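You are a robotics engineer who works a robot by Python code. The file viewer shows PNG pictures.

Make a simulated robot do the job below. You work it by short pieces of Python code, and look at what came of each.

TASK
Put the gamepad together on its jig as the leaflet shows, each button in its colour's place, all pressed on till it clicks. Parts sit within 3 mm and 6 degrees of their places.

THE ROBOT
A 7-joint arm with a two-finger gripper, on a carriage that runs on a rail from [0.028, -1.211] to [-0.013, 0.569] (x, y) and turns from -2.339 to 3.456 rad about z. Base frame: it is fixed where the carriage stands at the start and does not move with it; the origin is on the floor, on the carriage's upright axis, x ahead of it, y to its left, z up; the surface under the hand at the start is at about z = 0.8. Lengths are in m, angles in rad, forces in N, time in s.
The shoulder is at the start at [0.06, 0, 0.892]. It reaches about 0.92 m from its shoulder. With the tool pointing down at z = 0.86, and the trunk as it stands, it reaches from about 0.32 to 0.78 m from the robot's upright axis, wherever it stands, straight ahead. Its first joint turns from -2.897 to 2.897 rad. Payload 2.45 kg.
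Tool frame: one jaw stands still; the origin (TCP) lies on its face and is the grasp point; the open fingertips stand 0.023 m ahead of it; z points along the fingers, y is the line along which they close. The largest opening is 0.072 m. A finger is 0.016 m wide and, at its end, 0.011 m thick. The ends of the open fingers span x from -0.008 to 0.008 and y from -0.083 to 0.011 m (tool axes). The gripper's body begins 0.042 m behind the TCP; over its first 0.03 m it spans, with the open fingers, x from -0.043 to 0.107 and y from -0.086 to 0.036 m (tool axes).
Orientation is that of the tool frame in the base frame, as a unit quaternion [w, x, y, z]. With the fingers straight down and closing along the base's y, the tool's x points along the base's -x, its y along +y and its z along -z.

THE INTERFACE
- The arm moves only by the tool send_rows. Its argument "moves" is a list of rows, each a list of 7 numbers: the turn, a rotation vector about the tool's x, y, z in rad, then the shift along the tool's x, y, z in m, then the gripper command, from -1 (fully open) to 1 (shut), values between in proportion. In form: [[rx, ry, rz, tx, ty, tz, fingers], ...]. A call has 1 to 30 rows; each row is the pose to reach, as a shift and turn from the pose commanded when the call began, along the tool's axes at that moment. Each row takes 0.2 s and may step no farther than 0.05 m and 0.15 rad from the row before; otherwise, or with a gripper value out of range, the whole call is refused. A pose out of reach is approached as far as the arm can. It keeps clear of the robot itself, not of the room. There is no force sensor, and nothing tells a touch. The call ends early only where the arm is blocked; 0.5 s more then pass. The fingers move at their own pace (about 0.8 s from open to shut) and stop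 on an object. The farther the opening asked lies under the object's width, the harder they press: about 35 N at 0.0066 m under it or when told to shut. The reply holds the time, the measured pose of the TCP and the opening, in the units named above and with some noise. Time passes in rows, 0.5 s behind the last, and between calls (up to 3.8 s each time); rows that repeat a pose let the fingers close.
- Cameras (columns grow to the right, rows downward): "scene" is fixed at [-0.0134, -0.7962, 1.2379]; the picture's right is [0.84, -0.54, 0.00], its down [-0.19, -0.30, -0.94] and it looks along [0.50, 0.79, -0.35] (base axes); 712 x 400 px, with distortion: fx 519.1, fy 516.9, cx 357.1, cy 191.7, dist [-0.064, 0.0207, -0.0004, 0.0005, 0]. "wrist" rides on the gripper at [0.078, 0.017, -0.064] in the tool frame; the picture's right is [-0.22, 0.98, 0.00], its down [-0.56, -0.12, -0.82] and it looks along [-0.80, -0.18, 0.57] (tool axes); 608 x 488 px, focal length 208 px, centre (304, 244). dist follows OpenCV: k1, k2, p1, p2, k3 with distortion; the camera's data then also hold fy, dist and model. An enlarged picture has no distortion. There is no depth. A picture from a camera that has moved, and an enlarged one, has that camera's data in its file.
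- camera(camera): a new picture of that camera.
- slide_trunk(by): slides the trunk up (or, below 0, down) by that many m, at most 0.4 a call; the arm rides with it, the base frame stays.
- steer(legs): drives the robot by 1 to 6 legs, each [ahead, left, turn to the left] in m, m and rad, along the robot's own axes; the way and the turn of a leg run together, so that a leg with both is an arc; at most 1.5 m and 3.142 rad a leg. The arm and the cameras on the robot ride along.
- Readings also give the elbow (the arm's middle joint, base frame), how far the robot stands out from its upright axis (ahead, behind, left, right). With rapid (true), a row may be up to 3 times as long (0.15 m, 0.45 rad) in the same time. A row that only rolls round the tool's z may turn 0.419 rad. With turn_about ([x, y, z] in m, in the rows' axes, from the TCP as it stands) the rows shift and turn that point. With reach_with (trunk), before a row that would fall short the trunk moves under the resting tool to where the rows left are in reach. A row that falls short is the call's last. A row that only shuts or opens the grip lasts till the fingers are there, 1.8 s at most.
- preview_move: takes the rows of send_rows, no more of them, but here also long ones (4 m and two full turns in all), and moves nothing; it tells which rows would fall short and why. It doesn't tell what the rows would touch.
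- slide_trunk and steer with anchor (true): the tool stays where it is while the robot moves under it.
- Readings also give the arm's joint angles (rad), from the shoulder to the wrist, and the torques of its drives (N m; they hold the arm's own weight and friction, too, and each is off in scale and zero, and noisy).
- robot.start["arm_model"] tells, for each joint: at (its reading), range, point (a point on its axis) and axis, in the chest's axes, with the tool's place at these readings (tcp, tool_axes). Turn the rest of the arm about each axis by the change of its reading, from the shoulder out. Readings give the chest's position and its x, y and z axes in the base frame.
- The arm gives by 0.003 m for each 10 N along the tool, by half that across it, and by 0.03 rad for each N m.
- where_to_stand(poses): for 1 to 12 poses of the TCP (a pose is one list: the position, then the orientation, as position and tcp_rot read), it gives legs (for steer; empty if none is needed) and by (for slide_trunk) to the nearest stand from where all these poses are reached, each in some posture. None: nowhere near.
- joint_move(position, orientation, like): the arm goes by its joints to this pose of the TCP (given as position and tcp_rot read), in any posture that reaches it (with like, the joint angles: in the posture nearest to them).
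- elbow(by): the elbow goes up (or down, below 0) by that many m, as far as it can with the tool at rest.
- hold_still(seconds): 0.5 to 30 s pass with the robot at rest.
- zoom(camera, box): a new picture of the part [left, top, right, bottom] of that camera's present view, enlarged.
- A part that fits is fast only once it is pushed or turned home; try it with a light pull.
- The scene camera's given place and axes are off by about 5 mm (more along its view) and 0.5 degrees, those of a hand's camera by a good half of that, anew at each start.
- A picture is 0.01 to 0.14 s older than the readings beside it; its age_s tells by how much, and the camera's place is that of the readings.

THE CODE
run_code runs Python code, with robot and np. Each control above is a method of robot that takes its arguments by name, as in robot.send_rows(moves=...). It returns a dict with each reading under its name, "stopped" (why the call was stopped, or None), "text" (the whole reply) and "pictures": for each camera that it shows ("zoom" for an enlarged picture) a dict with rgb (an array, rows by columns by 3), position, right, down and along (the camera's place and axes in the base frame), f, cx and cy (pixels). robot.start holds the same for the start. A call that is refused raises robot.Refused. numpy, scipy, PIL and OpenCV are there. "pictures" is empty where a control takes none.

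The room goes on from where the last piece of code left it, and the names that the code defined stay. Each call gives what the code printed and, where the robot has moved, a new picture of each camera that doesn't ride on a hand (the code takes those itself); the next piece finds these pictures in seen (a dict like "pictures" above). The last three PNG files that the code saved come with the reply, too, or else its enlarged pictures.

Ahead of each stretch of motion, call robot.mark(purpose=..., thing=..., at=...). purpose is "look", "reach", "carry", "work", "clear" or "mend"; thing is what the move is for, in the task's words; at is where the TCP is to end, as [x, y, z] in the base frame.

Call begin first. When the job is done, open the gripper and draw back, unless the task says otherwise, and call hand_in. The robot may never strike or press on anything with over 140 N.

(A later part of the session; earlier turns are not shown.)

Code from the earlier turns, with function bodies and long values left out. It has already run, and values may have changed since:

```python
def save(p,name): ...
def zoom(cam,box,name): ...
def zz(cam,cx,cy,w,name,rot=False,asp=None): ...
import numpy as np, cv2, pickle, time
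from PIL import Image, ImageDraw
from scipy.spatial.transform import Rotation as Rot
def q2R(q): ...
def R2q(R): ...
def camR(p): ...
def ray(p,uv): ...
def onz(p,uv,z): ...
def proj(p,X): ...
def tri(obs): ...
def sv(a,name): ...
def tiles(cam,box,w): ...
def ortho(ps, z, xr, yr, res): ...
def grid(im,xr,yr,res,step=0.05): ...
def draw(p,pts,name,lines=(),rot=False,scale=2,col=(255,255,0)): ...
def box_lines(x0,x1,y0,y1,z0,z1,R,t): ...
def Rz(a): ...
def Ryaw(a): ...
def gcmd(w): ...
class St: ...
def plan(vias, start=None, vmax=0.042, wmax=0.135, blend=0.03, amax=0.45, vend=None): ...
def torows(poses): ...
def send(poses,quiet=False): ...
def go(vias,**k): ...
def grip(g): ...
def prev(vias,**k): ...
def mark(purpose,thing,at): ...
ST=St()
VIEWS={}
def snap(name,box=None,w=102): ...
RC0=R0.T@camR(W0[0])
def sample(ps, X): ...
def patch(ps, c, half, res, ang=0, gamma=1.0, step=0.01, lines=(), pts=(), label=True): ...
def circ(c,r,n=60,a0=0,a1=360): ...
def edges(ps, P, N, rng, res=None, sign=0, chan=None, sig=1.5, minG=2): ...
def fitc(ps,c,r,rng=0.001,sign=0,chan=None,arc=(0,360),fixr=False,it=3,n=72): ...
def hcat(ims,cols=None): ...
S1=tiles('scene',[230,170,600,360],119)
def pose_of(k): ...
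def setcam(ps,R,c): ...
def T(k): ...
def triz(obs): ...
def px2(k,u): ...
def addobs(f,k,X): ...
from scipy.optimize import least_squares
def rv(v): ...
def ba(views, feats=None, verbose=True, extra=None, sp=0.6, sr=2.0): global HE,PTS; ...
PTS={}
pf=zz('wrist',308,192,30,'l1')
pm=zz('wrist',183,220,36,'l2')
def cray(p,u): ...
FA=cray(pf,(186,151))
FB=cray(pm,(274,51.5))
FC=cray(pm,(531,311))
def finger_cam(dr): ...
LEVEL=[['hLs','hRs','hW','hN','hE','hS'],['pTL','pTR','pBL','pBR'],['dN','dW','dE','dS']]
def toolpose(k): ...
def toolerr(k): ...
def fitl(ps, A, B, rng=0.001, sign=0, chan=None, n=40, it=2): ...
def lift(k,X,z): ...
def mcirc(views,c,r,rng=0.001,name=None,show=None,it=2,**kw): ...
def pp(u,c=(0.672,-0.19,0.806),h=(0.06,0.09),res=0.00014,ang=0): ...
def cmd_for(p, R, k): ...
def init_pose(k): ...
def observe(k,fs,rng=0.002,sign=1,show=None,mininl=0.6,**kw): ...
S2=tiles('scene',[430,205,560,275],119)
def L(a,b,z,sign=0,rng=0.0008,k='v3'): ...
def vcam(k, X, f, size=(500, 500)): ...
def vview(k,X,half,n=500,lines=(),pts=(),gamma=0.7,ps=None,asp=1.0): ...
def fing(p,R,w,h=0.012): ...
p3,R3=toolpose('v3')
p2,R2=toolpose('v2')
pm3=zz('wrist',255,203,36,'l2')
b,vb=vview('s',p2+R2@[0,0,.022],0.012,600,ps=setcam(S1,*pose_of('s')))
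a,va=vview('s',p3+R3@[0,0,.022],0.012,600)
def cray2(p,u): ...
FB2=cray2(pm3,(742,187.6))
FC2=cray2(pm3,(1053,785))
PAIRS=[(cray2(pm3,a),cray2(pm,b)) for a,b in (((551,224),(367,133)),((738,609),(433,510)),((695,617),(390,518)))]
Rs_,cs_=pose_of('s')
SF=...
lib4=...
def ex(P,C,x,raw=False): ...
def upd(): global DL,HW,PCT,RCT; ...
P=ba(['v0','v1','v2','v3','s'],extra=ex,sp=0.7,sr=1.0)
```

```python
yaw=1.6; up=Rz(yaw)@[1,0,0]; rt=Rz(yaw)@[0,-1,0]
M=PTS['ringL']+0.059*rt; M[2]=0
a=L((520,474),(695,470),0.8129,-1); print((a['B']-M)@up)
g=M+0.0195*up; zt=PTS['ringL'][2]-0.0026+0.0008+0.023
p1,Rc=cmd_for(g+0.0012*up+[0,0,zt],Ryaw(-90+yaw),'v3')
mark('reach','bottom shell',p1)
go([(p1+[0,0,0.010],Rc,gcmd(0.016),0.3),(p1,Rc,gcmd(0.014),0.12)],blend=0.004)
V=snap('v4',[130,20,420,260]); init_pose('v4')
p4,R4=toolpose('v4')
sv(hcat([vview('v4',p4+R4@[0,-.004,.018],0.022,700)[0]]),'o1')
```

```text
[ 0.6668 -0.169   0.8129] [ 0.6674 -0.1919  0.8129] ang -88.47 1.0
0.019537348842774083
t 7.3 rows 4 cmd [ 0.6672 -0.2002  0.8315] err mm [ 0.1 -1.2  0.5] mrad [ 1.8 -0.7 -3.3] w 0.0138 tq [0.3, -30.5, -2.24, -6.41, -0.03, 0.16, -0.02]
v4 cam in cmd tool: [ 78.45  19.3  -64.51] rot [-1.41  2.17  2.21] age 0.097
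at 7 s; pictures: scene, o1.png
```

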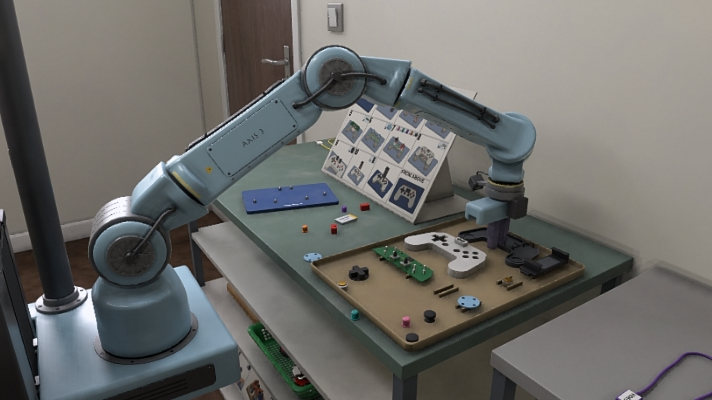

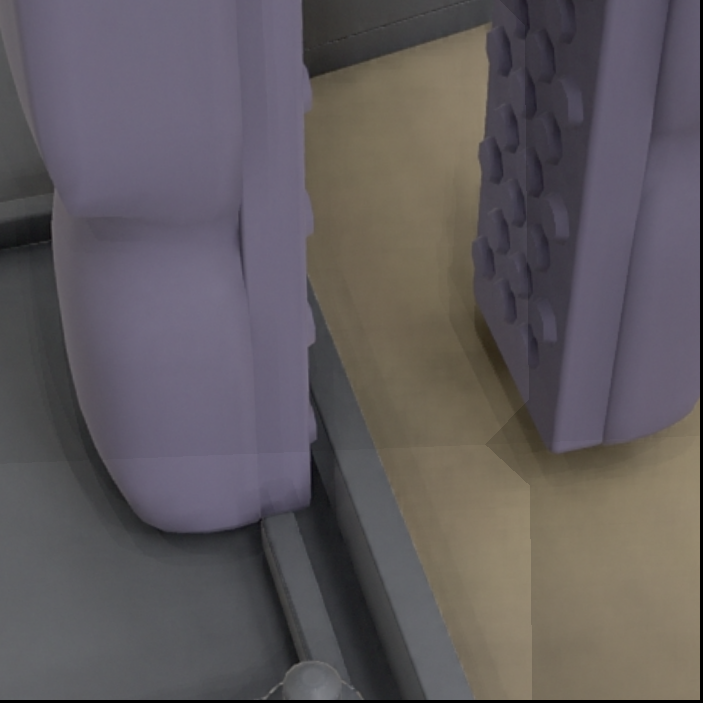

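```python
cS=np.array([M[0],M[1],0.8129])+0.025*up
sv(patch(T('v3'),cS,(0.05,0.085),0.000125,ang=yaw,gamma=0.6),'o1')
for nm,a,b in (('postTR tip',(988,175),(804,57)),('trigR tip',(1074,104),(941,21)),('rb1',(891,217),(862,186)),('wl',(966,110),(884,63))):
    pass
sv(patch(T('s'),cS,(0.05,0.085),0.000125,ang=yaw,gamma=0.6),'o2')
```

```text
at 7 s; pictures: o1.png, o2.png
```

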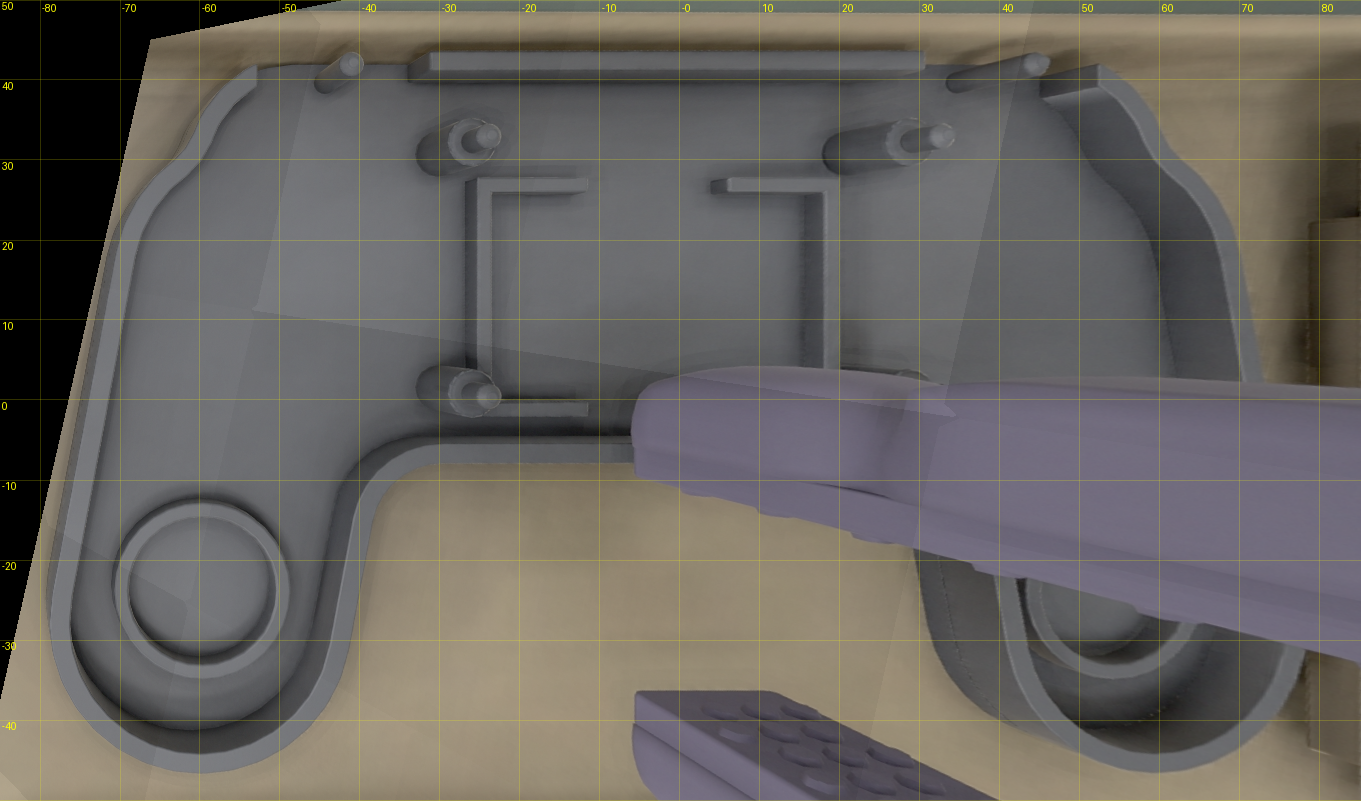

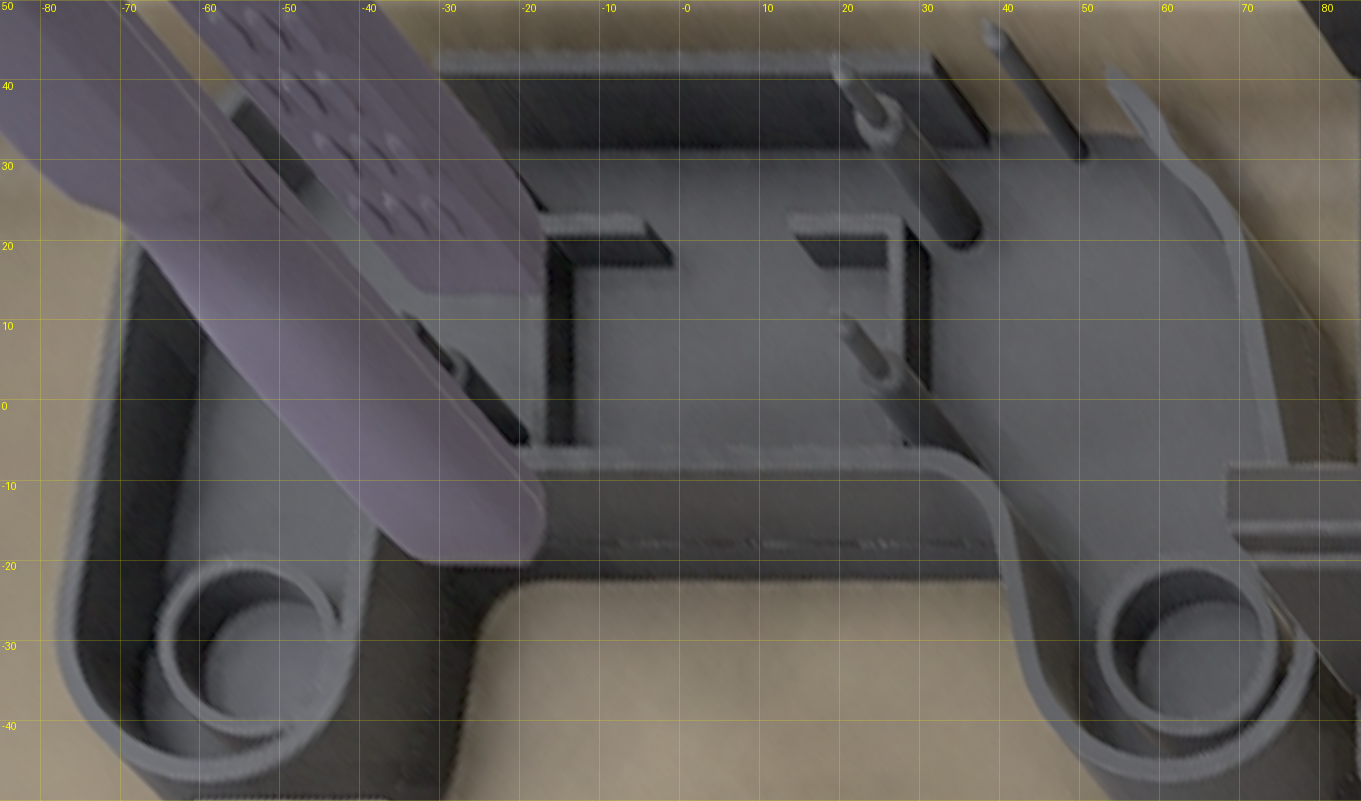

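```python
from scipy.interpolate import splprep, splev
def spl(P,n,s=0,per=0):
    tck,u=splprep(np.asarray(P,float).T,s=s,per=per); t=np.linspace(0,1,2000); Q=np.array(splev(t,tck)).T
    Ls=np.r_[0,np.cumsum(np.linalg.norm(np.diff(Q,axis=0),axis=1))]; tt=np.interp(np.linspace(0,Ls[-1],n),Ls,t)
    Q=np.array(splev(tt,tck)).T; D=np.array(splev(tt,tck,der=1)).T; D/=np.linalg.norm(D,axis=1,keepdims=True); return Q,D
def frame(o,yaw): # object frame: x right, y up, z up; yaw = direction of 'up'
    return (Rz(yaw-90),np.array(o,float))
def W(Fr,P): return np.asarray(P,float)@Fr[0].T+Fr[1]
def Wi(Fr,X): return (np.asarray(X,float)-Fr[1])@Fr[0]
SHF=frame((M[0],M[1],0.8042),yaw); HWALL=0.0084
pix=[(247,82),(228,98),(212,122),(198,150),(180,170),(158,188),(140,212),(128,245),(110,340),(90,450),(70,560),(61,620),(62,660),(75,700),(100,733),(140,755),(190,763),(240,759),(285,738),(318,705),(335,665),(350,585),(361,520),(372,492),(395,467),(425,455),(460,453),(560,453),(620,453)]
Q=np.array([Wi(SHF,lift('v3',pp(u,cS,(0.05,0.085),0.000125,yaw),0.8042+HWALL)) for u in pix])
Q,D=spl(Q[:,:2],110); Nn=np.stack([D[:,1],-D[:,0],0*D[:,0]],-1); Q=np.c_[Q,np.full(len(Q),HWALL)]  # Nn points outward
Eo,wo=edges(T('v3'),W(SHF,Q+0.00125*Nn),Nn@SHF[0].T,0.0007); Ei,wi=edges(T('v3'),W(SHF,Q-0.00125*Nn),Nn@SHF[0].T,0.0007,sign=1)
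Eo,Ei=Wi(SHF,Eo),Wi(SHF,Ei); th=((Eo-Ei)*Nn).sum(1)*1e3; print(np.round(th,1))
ok=(wi>0); CL=Ei+0.00122*Nn
CLs,Ds=spl(CL[ok][:,:2]*1e3,100,s=0.5); CLs=np.c_[CLs*1e-3,np.full(100,HWALL)]; Ns=np.stack([Ds[:,1],-Ds[:,0],0*Ds[:,0]],-1)
mir=np.array([-1,1,1.])
def mline(A,B,n,sign,name=''):
    A=np.array(A,float);B=np.array(B,float); d=(B-A)/np.linalg.norm(B-A); N=np.cross([0,0,1.],d)
    return (A+np.linspace(0,1,n)[:,None]*(B-A),np.tile(N,(n,1)),sign,name)
def mcir(c,r,n,sign,name='',arc=(0,360)):
    a=np.radians(np.linspace(*arc,n,endpoint=False)); N=np.stack([np.cos(a),np.sin(a),0*a],-1); return (np.array(c,float)+r*N,N,sign,name)
def mirror(e): return (e[0]*mir,e[1]*mir,e[2],e[3]+'R')
half=[(CLs-0.00122*Ns,Ns,1,'win'),(CLs+0.00122*Ns,Ns,0,'wout'),mcir((-.059,0,.0053),.00955,24,1,'rin'),mcir((-.059,0,.0053),.01135,24,-1,'rout')]
SHM=half+[mirror(e) for e in half]+[mline((-.028,.0660,HWALL),(.028,.0660,HWALL),25,1,'tin'),mline((-.028,.0684,HWALL),(.028,.0684,HWALL),25,0,'tout')]
lib6=r'''
def fmask(k,X):
    # True where the point is not hidden by the fingers or the gripper body
    if k=='s': return np.ones(len(X),bool)
    p,R=toolpose(k); w=VIEWS[k].get('last',{}).get('grip_width',0.072); c=PCT; Y=(X-p)@R; d=Y-c; ok=np.ones(len(X),bool)
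    for lo,hi in (((-.0087,-0.0003,-.06),(.0087,.0125,.0235)),((-.0087,-w-.0125,-.06),(.0087,-w+.0003,.0235)),((-.02,-.088,-.08),(.02,.016,-.041))):
        t0=(np.array(lo)-c)/d; t1=(np.array(hi)-c)/d; a=np.minimum(t0,t1).max(1); b=np.maximum(t0,t1).min(1)
        ok&=~((a<b)&(a<1)&(b>0))
    return ok
def fitpose(views,model,Fr,rngs=(0.0012,0.0007,0.0004),prior=(3,3,3,10,10,20),piv=None,verbose=True,mask=None,sig=0.1):
    # object pose from its edges; prior: sd in mm and mrad (object axes)
    R0_,t0_=Fr; x=np.zeros(6); piv=np.zeros(3) if piv is None else np.asarray(piv,float)
    def Fx(x):
        R=R0_@rv(x[3:]*1e-3); return (R,t0_+R0_@(piv+x[:3]*1e-3)-R@piv)
    for rng in rngs:
        F_=Fx(x); dat=[]
        for k in views:
            ps=T(k); c=pose_of(k)[1]
            for P,N,sg,nm in model:
                X=W(F_,P); m=fmask(k,X)
                if mask is not None: m&=mask(k,X)
                if m.sum()==0: continue
                Nw=N[m]@F_[0].T
                E,w=edges(ps,X[m],Nw,rng,sign=sg if np.isscalar(sg) else 0,chan=None if np.isscalar(sg) else sg,minG=1.0) if np.isscalar(sg) else edges(ps,X[m],Nw,rng,sign=1,chan=sg,minG=1.0)
                ok=w>0
                if not ok.any(): continue
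                Tn=np.cross(Nw[ok],F_[0][:,2]); n=np.cross(E[ok]-c,Tn); n/=np.linalg.norm(n,axis=1,keepdims=True)
                n*=np.sign((n*Nw[ok]).sum(1))[:,None]
                dat.append((P[m][ok],n,n@c,k,nm,E[ok],m.sum()))
        Pa=np.vstack([d[0] for d in dat]); na=np.vstack([d[1] for d in dat]); da=np.concatenate([d[2] for d in dat])
        f=lambda x:((W(Fx(x),Pa)*na).sum(1)-da)*1e3
        for it in range(6):
            r=f(x); sc=max(rng*1e3*0.25,0.06) if it<2 else max(rng*1e3*0.12,0.06); wt=1/(1+(r/sc)**2)**0.5/(sig*3)
            s=least_squares(lambda x:np.r_[f(x)*wt,x/np.array(prior,float)],x); x=s.x
    r=f(x); sd=np.sqrt(np.diag(np.linalg.inv(s.jac.T@s.jac)))
    if verbose:
        print('d',np.round(x,2),'sd',np.round(sd,2),'n',len(r),'inl %.2f'%np.mean(np.abs(r)<0.12))
        if verbose>1:
            i=0
            for d in dat: n=len(d[0]); print('  ',d[3],d[4],n,'/',d[6],'med %.2f inl %.2f'%(-np.median(r[i:i+n]),np.mean(np.abs(r[i:i+n])<0.12))); i+=n
    return Fx(x)
def relocate(k,model,Fr,prior=(1.5,1.5,1.5,1.5,1.5,1.5),**kw):
    # move view k's camera so that the model is seen at Fr
    c=pose_of(k)[1]; F2=fitpose([k],model,Fr,prior=prior,piv=Wi(Fr,c),**kw)
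    Rd=Fr[0]@F2[0].T; V=VIEWS[k]; V['c']=Fr[1]+Rd@(V['c']-F2[1]); V['R']=Rd@V['R']
def mlines(model,Fr): return [W(Fr,e[0]) for e in model]
def fyaw(Fr): return np.degrees(np.arctan2(Fr[0][1,1],Fr[0][0,1]))
def ftilt(Fr): return np.round(Fr[0][:2,2]*1e3,1)
'''
open('lib6.py','w').write(lib6); exec(lib6)
F3=fitpose(['v3','s'],SHM,SHF,verbose=2)
sv(patch(T('v3'),cS,(0.05,0.085),0.000125,ang=yaw,gamma=0.6,lines=mlines(SHM,F3),step=0),'o1')
```

```text
[2.6 2.7 2.4 2.6 2.5 2.5 2.4 2.4 2.4 2.4 2.4 2.5 2.3 2.3 2.3 2.3 2.3 2.3 2.3 2.3 2.3 2.5 2.3 2.5 2.5 2.3 2.3 2.5 2.5 2.5 2.5 2.5 2.5 2.3 2.5 2.3 2.5
 2.3 2.4 2.3 2.4 2.3 2.4 2.3 2.5 2.5 2.7 2.8 2.4 2.4 3.4 2.7 2.2 2.  2.5 2.8 3.2 2.4 2.4 2.4 2.4 2.4 2.4 2.4 2.4 2.5 2.5 2.5 2.5 2.5 2.5 2.5 2.5 2.5
 2.5 2.5 2.5 2.5 2.5 2.5 2.5 2.5 2.5 2.5 2.6 2.4 2.4 2.4 2.4 2.4 2.3 2.5 2.5 2.4 2.5 2.4 2.5 2.4 2.4 2.5 2.4 2.5 2.4 2.4 2.4 2.3 2.4 2.3 2.3 2.3]
d [ 0.05  0.14 -0.1   3.42  1.78  1.82] sd [0.03 0.03 0.03 0.88 0.42 0.74] n 917 inl 0.67
   v3 win 96 / 100 med 0.02 inl 0.90
   v3 wout 98 / 100 med 0.02 inl 0.79
   v3 rin 24 / 24 med 0.07 inl 0.58
   v3 rout 24 / 24 med -0.04 inl 0.67
   v3 winR 53 / 55 med -0.07 inl 0.49
   v3 woutR 56 / 56 med 0.02 inl 0.66
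   v3 rinR 9 / 9 med 0.14 inl 0.33
   v3 routR 8 / 9 med 0.15 inl 0.50
   v3 tin 25 / 25 med 0.25 inl 0.00
   v3 tout 25 / 25 med 0.08 inl 0.76
   s win 76 / 100 med -0.03 inl 0.75
   s wout 94 / 100 med 0.00 inl 0.78
   s rin 22 / 24 med -0.06 inl 0.73
   s rout 19 / 24 med 0.08 inl 0.68
   s winR 93 / 100 med -0.01 inl 0.59
   s woutR 99 / 100 med 0.10 inl 0.52
   s rinR 24 / 24 med -0.02 inl 0.88
   s routR 22 / 24 med 0.04 inl 0.73
   s tin 25 / 25 med 0.04 inl 0.96
   s tout 25 / 25 med 0.13 inl 0.36
at 7 s; pictures: o1.png
```

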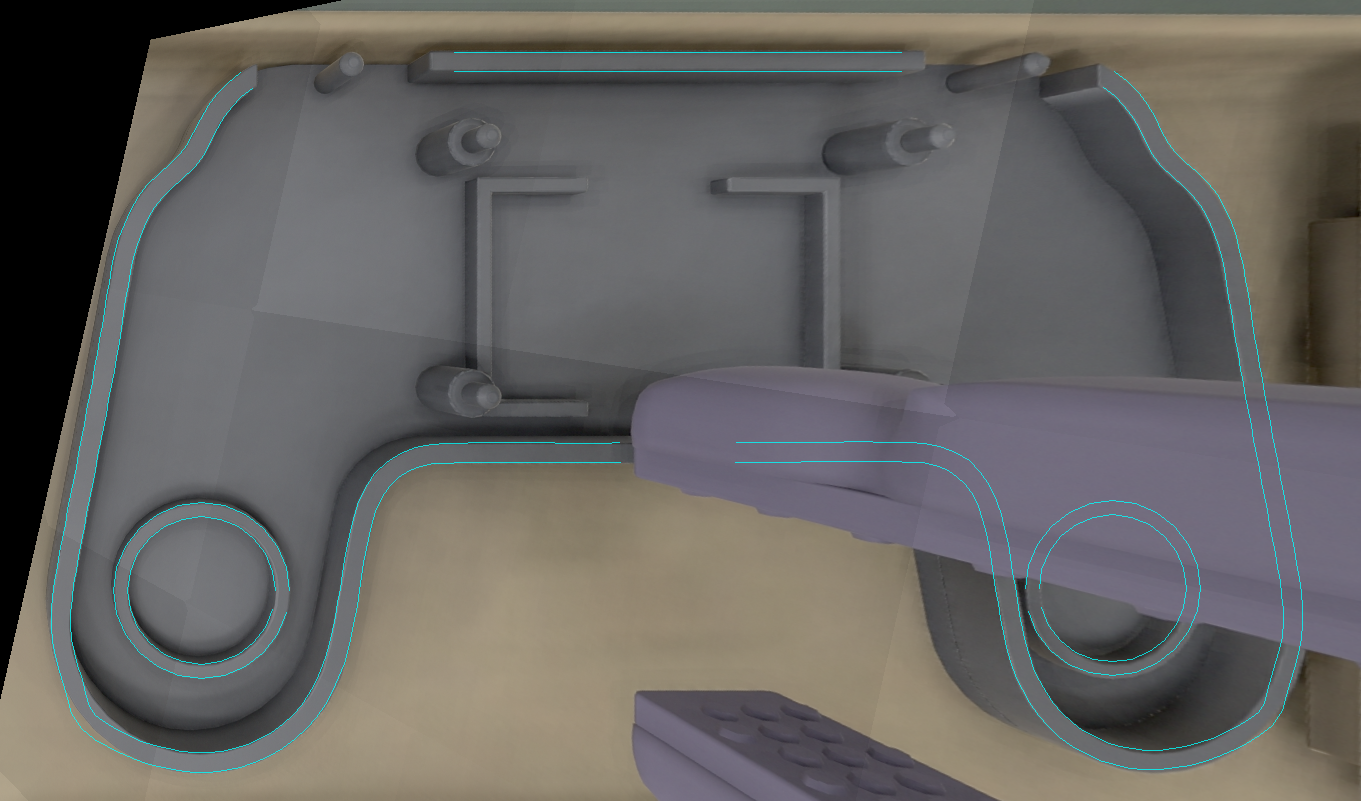

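```python
ok=(wi>0)&(th>2.25)&(th<2.62); ok[50:58]=False
CLs,Ds=spl(CL[ok][:,:2]*1e3,100,s=0.35); CLs=np.c_[CLs*1e-3,np.full(100,HWALL)]; Ns=np.stack([Ds[:,1],-Ds[:,0],0*Ds[:,0]],-1)
half=[(CLs-0.00122*Ns,Ns,1,'win'),(CLs+0.00122*Ns,Ns,0,'wout'),mcir((-.059,0,.0053),.00955,24,1,'rin'),mcir((-.059,0,.0053),.01135,24,-1,'rout')]
SHM=half+[mirror(e) for e in half]+[mline((-.028,.0661,HWALL),(.028,.0661,HWALL),25,1,'tin'),mline((-.028,.0685,HWALL),(.028,.0685,HWALL),25,0,'tout')]
F3=fitpose(['v3','s'],SHM,SHF,prior=(3,3,3,0.5,0.5,20))
relocate('v4',SHM,F3,rngs=(0.0015,0.001,0.0006,0.0004),prior=(1.5,1.5,1.5,1,1,1))
p4,R4=toolpose('v4'); print('tip in shell',Wi(F3,p4+R4@[0,0,0.023])*1e3,toolerr('v4'))
sv(patch(T('v4'),cS,(0.05,0.085),0.000125,ang=yaw,gamma=0.6,lines=mlines(SHM,F3),step=0),'o1')
```

```text
d [ 0.05  0.05 -0.04  0.23  0.42  0.76] sd [0.03 0.03 0.02 0.44 0.32 0.63] n 933 inl 0.69
d [ 1.05 -0.06 -0.38 -0.18  0.26  0.07] sd [0.11 0.12 0.12 0.95 0.83 0.91] n 239 inl 0.51
tip in shell [-0.6127 21.3261  4.9734] (array([2.1378, 1.542 , 0.6372]), array([ 1.9661, -1.5439, -2.271 ]))
at 7 s; pictures: o1.png
```

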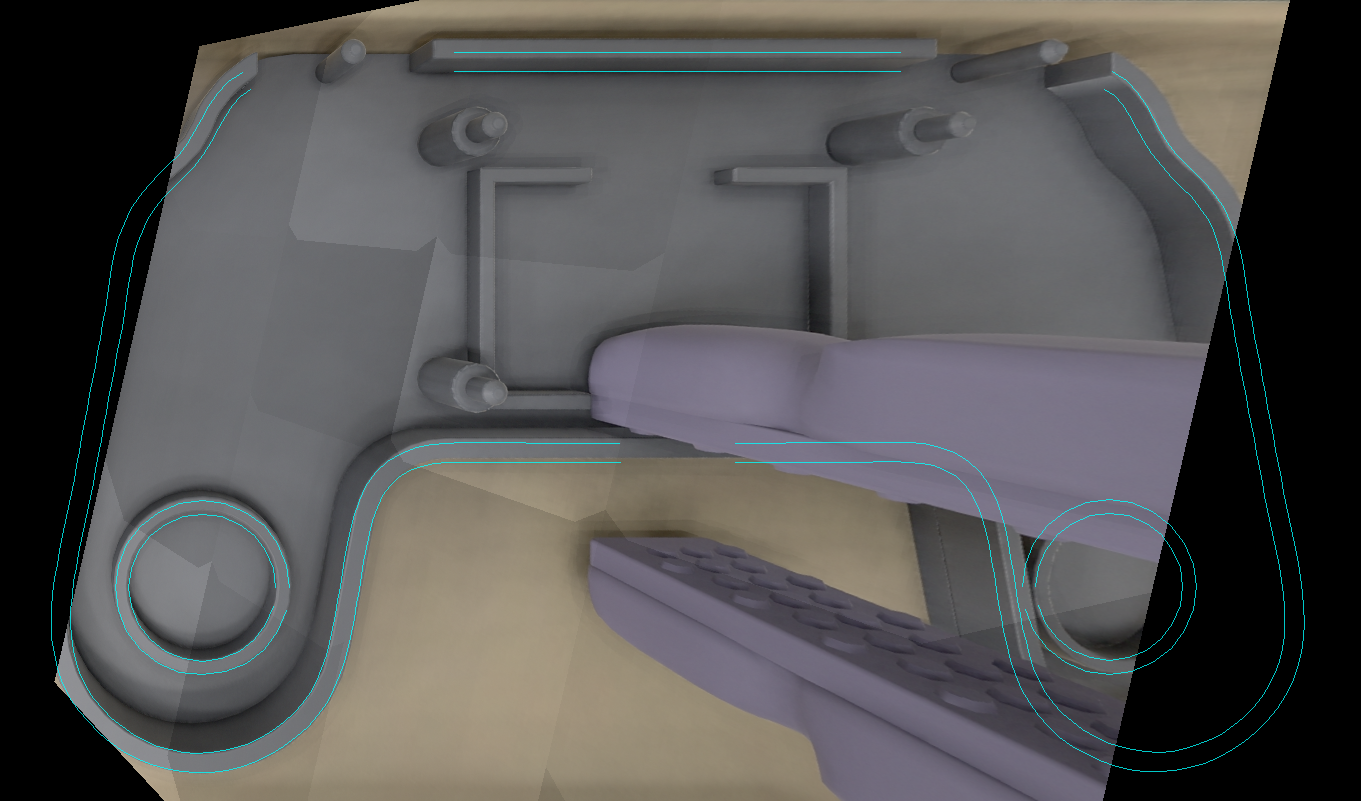

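```python
lib7=r'''
from scipy.ndimage import gaussian_filter1d as gf
def coarse(views,model,Fr,R3=(0.003,0.003,0.003),step=0.0002,mask=None,yaws=(0,),piv=None):
    prof=[];A=[];res=0.00008
    S=max(R3[0],R3[1])*1.42+R3[2]*1.5+np.max(np.abs(yaws))*np.pi/180*0.08
    s=np.arange(-S,S+1e-9,res); piv=np.zeros(3) if piv is None else np.asarray(piv,float)
    for k in views:
        ps=T(k); c=pose_of(k)[1]
        for P,N,sg,nm in model:
            X=W(Fr,P); m=fmask(k,X)
            if mask is not None: m&=mask(k,X)
            if not m.any(): continue
            X=X[m]; Nw=N[m]@Fr[0].T
            C=sample(ps,X[:,None,:]+s[None,:,None]*Nw[:,None,:])
            G=np.nan_to_num(gf(np.log(C+15),2.0,axis=1,order=1,mode='nearest'))
            g=np.maximum(G@np.asarray(sg,float),0) if not np.isscalar(sg) else (np.maximum(G.mean(-1)*sg,0) if sg else np.linalg.norm(G,axis=-1)/1.7)
            g=g/(g.max(1,keepdims=True)*0.5+0.004); g=np.minimum(g,1)
            d=X-c; zax=Fr[0][:,2]; par=-(d*Nw).sum(1)/(d@zax)
            prof.append(g); A.append(np.c_[N[m][:,:2],par,np.cross(P[m]-piv,N[m])[:,2]])
    prof=np.vstack(prof).astype(np.float32);A=np.vstack(A); ar=np.arange(len(A))
    ax=[np.arange(-r,r+1e-9,step) if r>0 else np.zeros(1) for r in R3]; best=(-1,None)
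    G2=np.stack(np.meshgrid(ax[0],ax[1],indexing='ij'),-1).reshape(-1,2); B=G2@A[:,:2].T
    for yw in yaws:
        for z in ax[2]:
            i=np.clip(np.round((B+A[:,2]*z+A[:,3]*np.radians(yw)+S)/res).astype(int),0,len(s)-1)
            sc=prof[ar[None,:],i].mean(1); j=sc.argmax()
            if sc[j]>best[0]: best=(sc[j],np.r_[G2[j],z],yw)
    R=Fr[0]@Rz(best[2]); print('coarse score %.2f'%best[0],np.round(best[1]*1e3,1),best[2])
    return (R,Fr[1]+Fr[0]@(best[1]+piv)-R@piv)
def relocate(k,model,Fr,prior=(1.5,1.5,1.5,1,1,1),R3=(0.002,0.002,0.002),**kw):
    c=pose_of(k)[1]
    F1=coarse([k],model,Fr,R3,mask=kw.get('mask')) if R3 else Fr
    kw.setdefault('rngs',(0.0006,0.0004,0.0004))
    F2=fitpose([k],model,F1,prior=prior,piv=Wi(Fr,c),**kw)
    Rd=Fr[0]@F2[0].T; V=VIEWS[k]; V['c']=Fr[1]+Rd@(V['c']-F2[1]); V['R']=Rd@V['R']
def init_pose(k,ref=None):
    V=VIEWS[k]; R=camR(V['full']); c=np.array(V['full']['position'],float); Rt=R@RC0.T
    V['c']=c+Rt@(HE[:3]*1e-3); V['R']=Rt@RCT
    if ref is not None:
        V['c']=0.3*V['c']+0.7*(V['cmd'][0]+toolerr(ref)[0]*1e-3+Rt@PCT)
'''
open('lib7.py','w').write(lib7); exec(lib7)
init_pose('v4','v3'); t0=time.time()
relocate('v4',SHM,F3,R3=(0.003,0.003,0.003)); print(time.time()-t0)
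p4,R4=toolpose('v4'); print('tip in shell',Wi(F3,p4+R4@[0,0,0.023])*1e3,toolerr('v4'))
sv(patch(T('v4'),cS,(0.05,0.085),0.000125,ang=yaw,gamma=0.6,lines=mlines(SHM,F3),step=0),'o1')
```

```text
coarse score 0.54 [0.2 0.6 0.2] 0
d [ 0.04 -0.01  0.21  0.04  0.49  0.07] sd [0.1  0.11 0.11 0.92 0.8  0.86] n 275 inl 0.72
1.3711161613464355
tip in shell [-0.1038 20.2848  3.4494] (array([ 1.1167,  1.0097, -0.8873]), array([ 1.7236, -1.3305, -2.2681]))
at 7 s; pictures: o1.png
```

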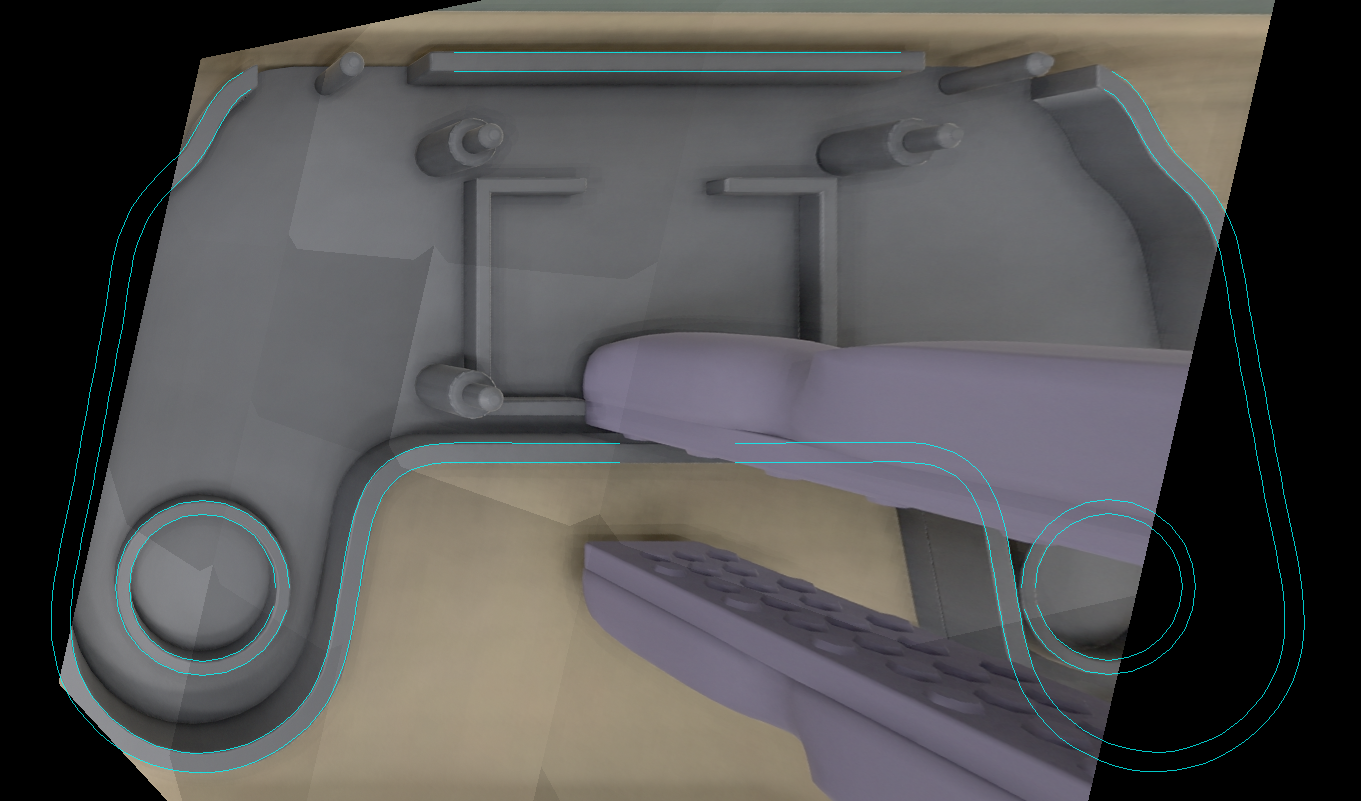

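```python
r=send([(ST.p-0.0009*up,ST.R,1.0),(ST.p-0.0009*up,ST.R,1.0),(ST.p-0.0009*up,ST.R,1.0),(ST.p-0.0009*up,ST.R,1.0)])
mark('carry','bottom shell',(0.45,0.23,0.84))
a=ST.p.copy()
go([(a+[-0.002,0,0.02],ST.R,1,0.3),(a+[-0.02,0.005,0.075],Ryaw(-85),1),((0.52,-0.08,0.93),Ryaw(-50),1),((0.44,0.07,0.925),Ryaw(-20),1)])
V=snap('v5'); sv(V['full']['rgb'],'l1')
```

```text
t 8.7 rows 4 cmd [ 0.6663 -0.2002  0.8315] err mm [0.4 0.1 0.7] mrad [ 1.8 -0.7 -3.3] w 0.0024 tq [-0.21, -28.78, -1.59, -5.72, 0.09, 0.3, -0.04]
t 11.9 rows 14 cmd [0.44  0.07  0.925] err mm [-1.4  0.2  0.8] mrad [-1.6  2.3  3.3] w 0.0024 tq [0.64, -15.77, 0.1, -6.01, 0.07, 0.17, -0.08]
v5 cam in cmd tool: [ 78.76  18.16 -63.6 ] rot [ 0.61  0.96 -3.84] age 0.101
at 12 s; pictures: scene, l1.png
```

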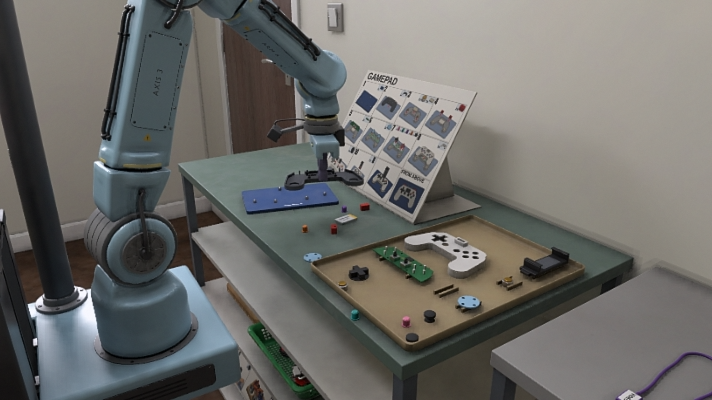

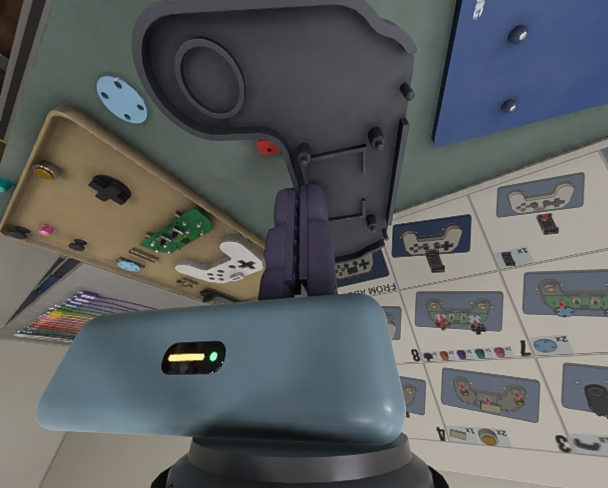

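```python
V=snap('v5',[0,0,608,290]); init_pose('v5')
S3=tiles('scene',[230,135,380,272],119); VIEWS['s']['tiles']=S3
p4,R4=toolpose('v4'); p5,R5=toolpose('v5')
def inhand(k,Fr): p,R=toolpose(k); return (R.T@Fr[0],R.T@(Fr[1]-p))
def fromhand(k,H): p,R=toolpose(k); return (R@H[0],p+R@H[1])
H=inhand('v4',F3); H=(H[0],H[1]+[0,0.0009,0])
F5=fromhand('v5',H); F5=coarse(['v5'],SHM,F5,(0.002,0.002,0.002)); F5=fitpose(['v5'],SHM,F5,rngs=(0.001,0.0006,0.0004),prior=(2,2,2,30,30,30),piv=(0,.018,.005))
HSH=inhand('v5',F5); print('tip in shell',Wi(F5,p5+R5@[0,0,.023])*1e3,'rot in hand',Rot.from_matrix(HSH[0]@H[0].T).as_rotvec()*1e3,ftilt(F5),fyaw(F5))
Fs=coarse(['s'],SHM,F5,(0.003,0.003,0))
sv(vview('s',W(F5,(0,.02,.005)),0.045,600,mlines(SHM,F5),asp=2.1)[0],'o1')
JY=75.0; cJ=np.array([0.455,0.235,0.81])
sv(patch(setcam(S1,*pose_of('s')),cJ,(0.075,0.12),0.00018,ang=JY,gamma=0.8),'o2')
sv(hcat([patch(T(k),cJ,(0.075,0.12),0.00036,ang=JY,gamma=0.8) for k in ('v0','v5')]),'o3')
```

```text
v5 cam in cmd tool: [ 78.76  18.16 -63.6 ] rot [ 0.61  0.96 -3.84] age 0.101
coarse score 0.75 [ 0.   0.6 -0.2] 0
d [-0.12 -0.01  0.16  6.17  4.14 -0.49] sd [0.04 0.06 0.09 3.53 1.61 1.86] n 316 inl 0.80
tip in shell [ 0.017  18.7828  3.4867] rot in hand [-6.157   4.1533  0.5086] [ 4.6 -4.1] 70.31485771484724
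coarse score 0.57 [ 0.8 -1.   0. ] 0
at 12 s; pictures: o1.png, o2.png, o3.png
```

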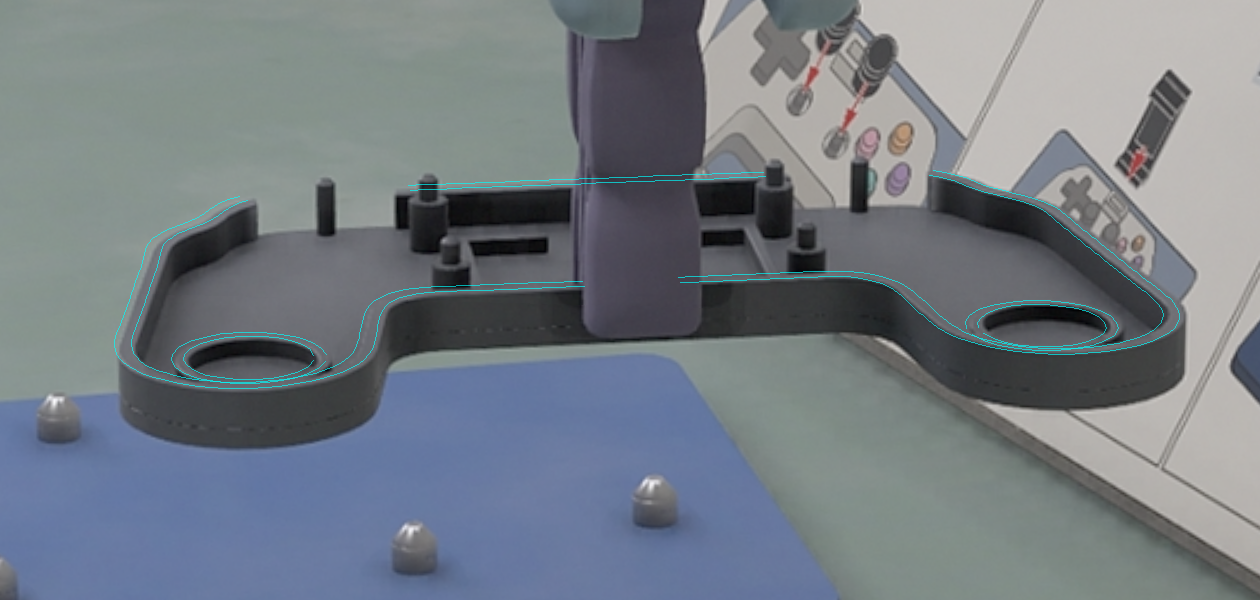

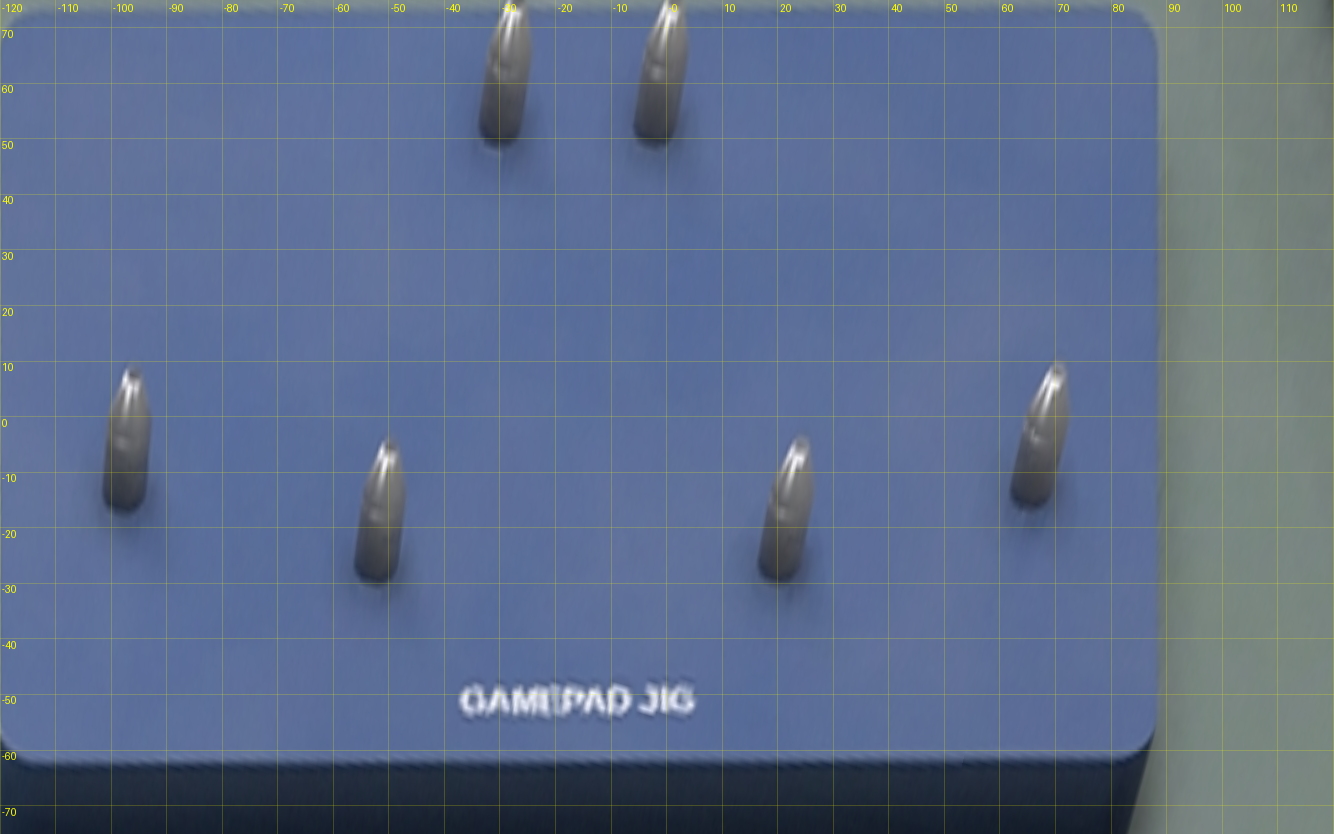

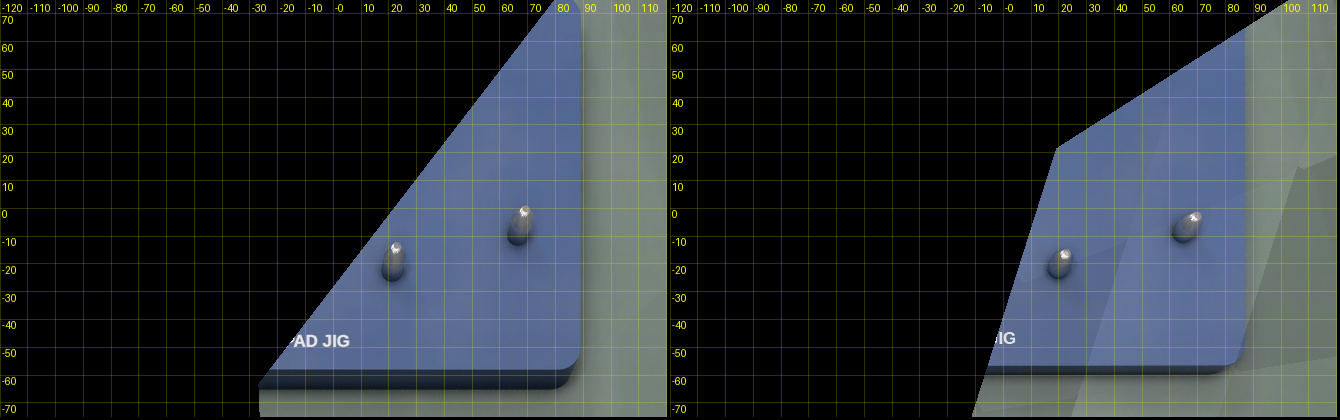

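```python
sv(vview('v5',p5+R5@[0.006,-.001,.02],0.010,700,mlines(SHM,F5))[0],'o1')
sS1=setcam(S1,*pose_of('s'))
ims=[]
for ps in (T('v0'),T('v5'),sS1):
    ims.append(patch(ps,(0.36,-0.05,0.803),0.03,0.00015,gamma=0.9))
for ps in (T('v0'),T('v5'),sS1):
    ims.append(patch(ps,(0.44,0.04,0.813),0.03,0.00015,gamma=0.9))
sv(hcat(ims,3),'o2')
ims=[patch(ps,(0.492,0.195,0.8075),(0.03,0.055),0.00017,ang=75,gamma=0.8) for ps in (T('v0'),T('v5'),sS1)]
sv(hcat(ims,2),'o3')
```

```text
at 12 s; pictures: o1.png, o2.png, o3.png
```

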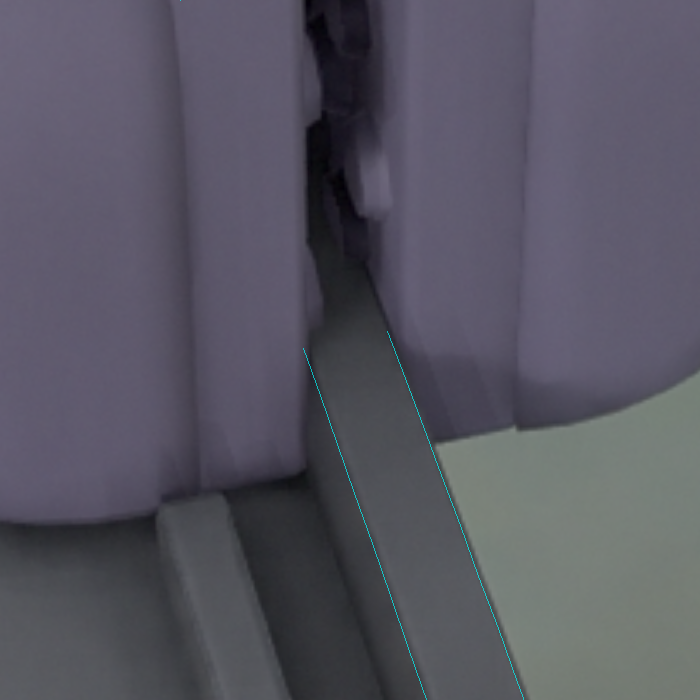

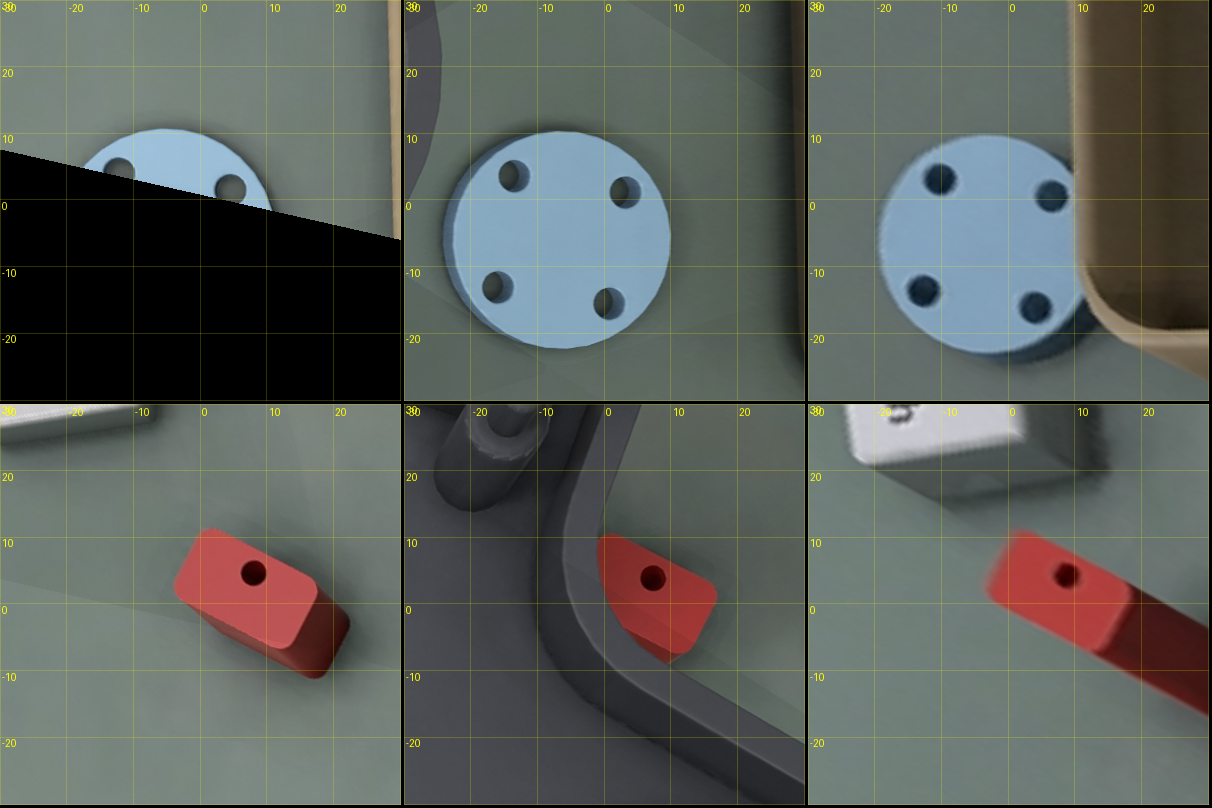

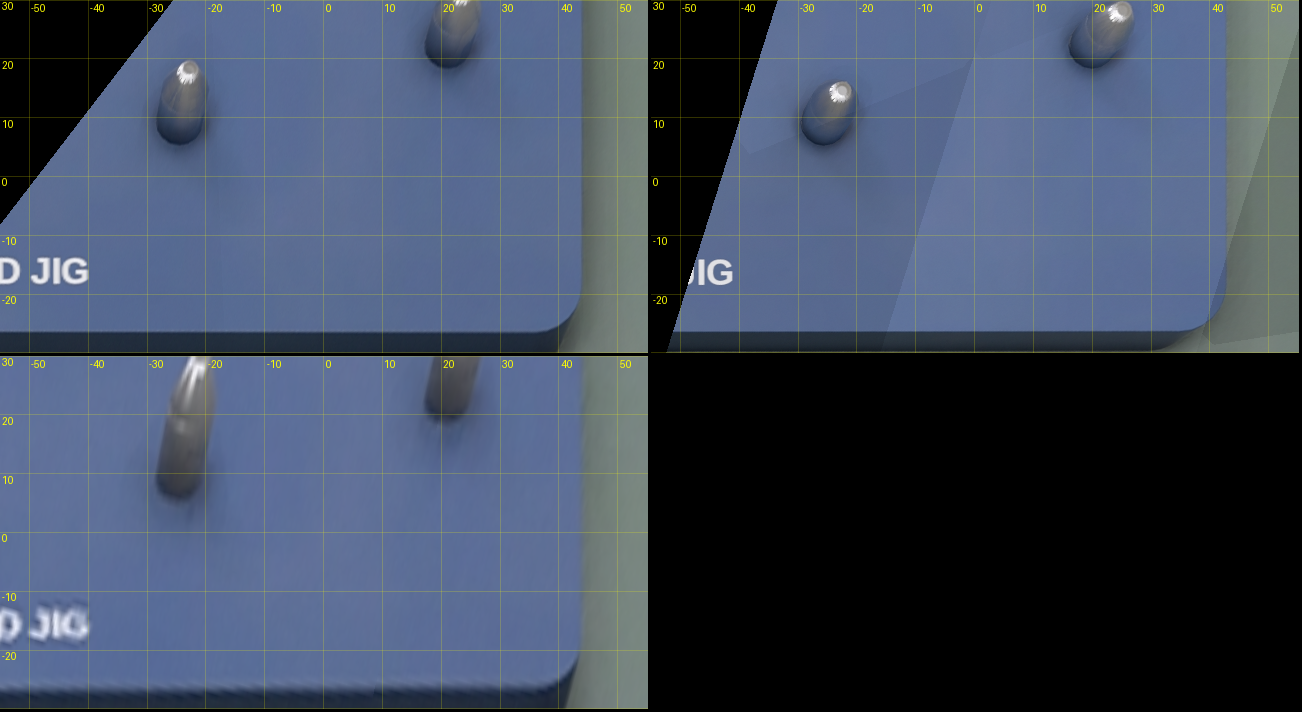

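```python
im,vv=vview('v5',p5+R5@[0.006,-.001,.02],0.010,700)
def tipy(d_tool):
    s=(0.023-PCT[2])/d_tool[2]; return (PCT+s*d_tool)*1e3
for u in ((516,428),(200,490),(307,470)): print(u,tipy(R5.T@ray(vv,np.array(u)+.5)))
print('w22',tipy(RCT@PAIRS[0][0]),tipy(RCT@FB2),'w72',tipy(RCT@PAIRS[0][1]),tipy(RCT@FB))
print('fixed notch',tipy(RCT@cray(pf,(278,131))),tipy(RCT@FA))
im,vv4=vview('v4',p4+R4@[0,-.004,.018],0.022,700)
for u in ((604,441),(553,451),(262,519)): print(u,tipy(R4.T@ray(vv4,np.array(u)+.5)))
```

```text
(516, 428) [ 7.6768 -5.5572 23.    ]
(200, 490) [ 7.507   3.8585 23.    ]
(307, 470) [ 7.5997  0.7074 23.    ]
w22 [  7.5947 -26.3672  23.    ] [  7.6273 -22.8084  23.    ] w72 [  7.6129 -76.4241  23.    ] [  7.5315 -72.5731  23.    ]
fixed notch [ 7.6577  3.9009 23.    ] [ 7.5285  0.7384 23.    ]
(604, 441) [  7.5282 -18.7057  23.    ]
(553, 451) [  7.4386 -15.2895  23.    ]
(262, 519) [ 7.7795  3.7674 23.    ]
at 12 s; pictures: none, as the robot has not moved
```

```python
def fing(p,R,w,h=0.012):
    d=DL/2*1e-3; hw=HW*1e-3
    return box_lines(-hw,hw,d,.00388,0.023-h,.023,R,p)+box_lines(-hw,hw,-w-.0044,-w-d,0.023-h,.023,R,p)
p2,R2=toolpose('v2'); p3,R3=toolpose('v3')
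a,_=vview('s',p2+R2@[0,-.075,.018],0.012,450,fing(p2,R2,0.0719),ps=sS1)
b,_=vview('s',p2+R2@[0,0,.018],0.012,450,fing(p2,R2,0.0719),ps=sS1)
c,_=vview('s',p3+R3@[0,-.025,.018],0.012,450,fing(p3,R3,0.022),ps=setcam(S2,*pose_of('s')))
d,_=vview('s',p5+R5@[0,0,.018],0.012,450,fing(p5,R5,0.0024))
sv(hcat([a,b,c,d],2),'o1')
```

```text
at 12 s; pictures: o1.png
```

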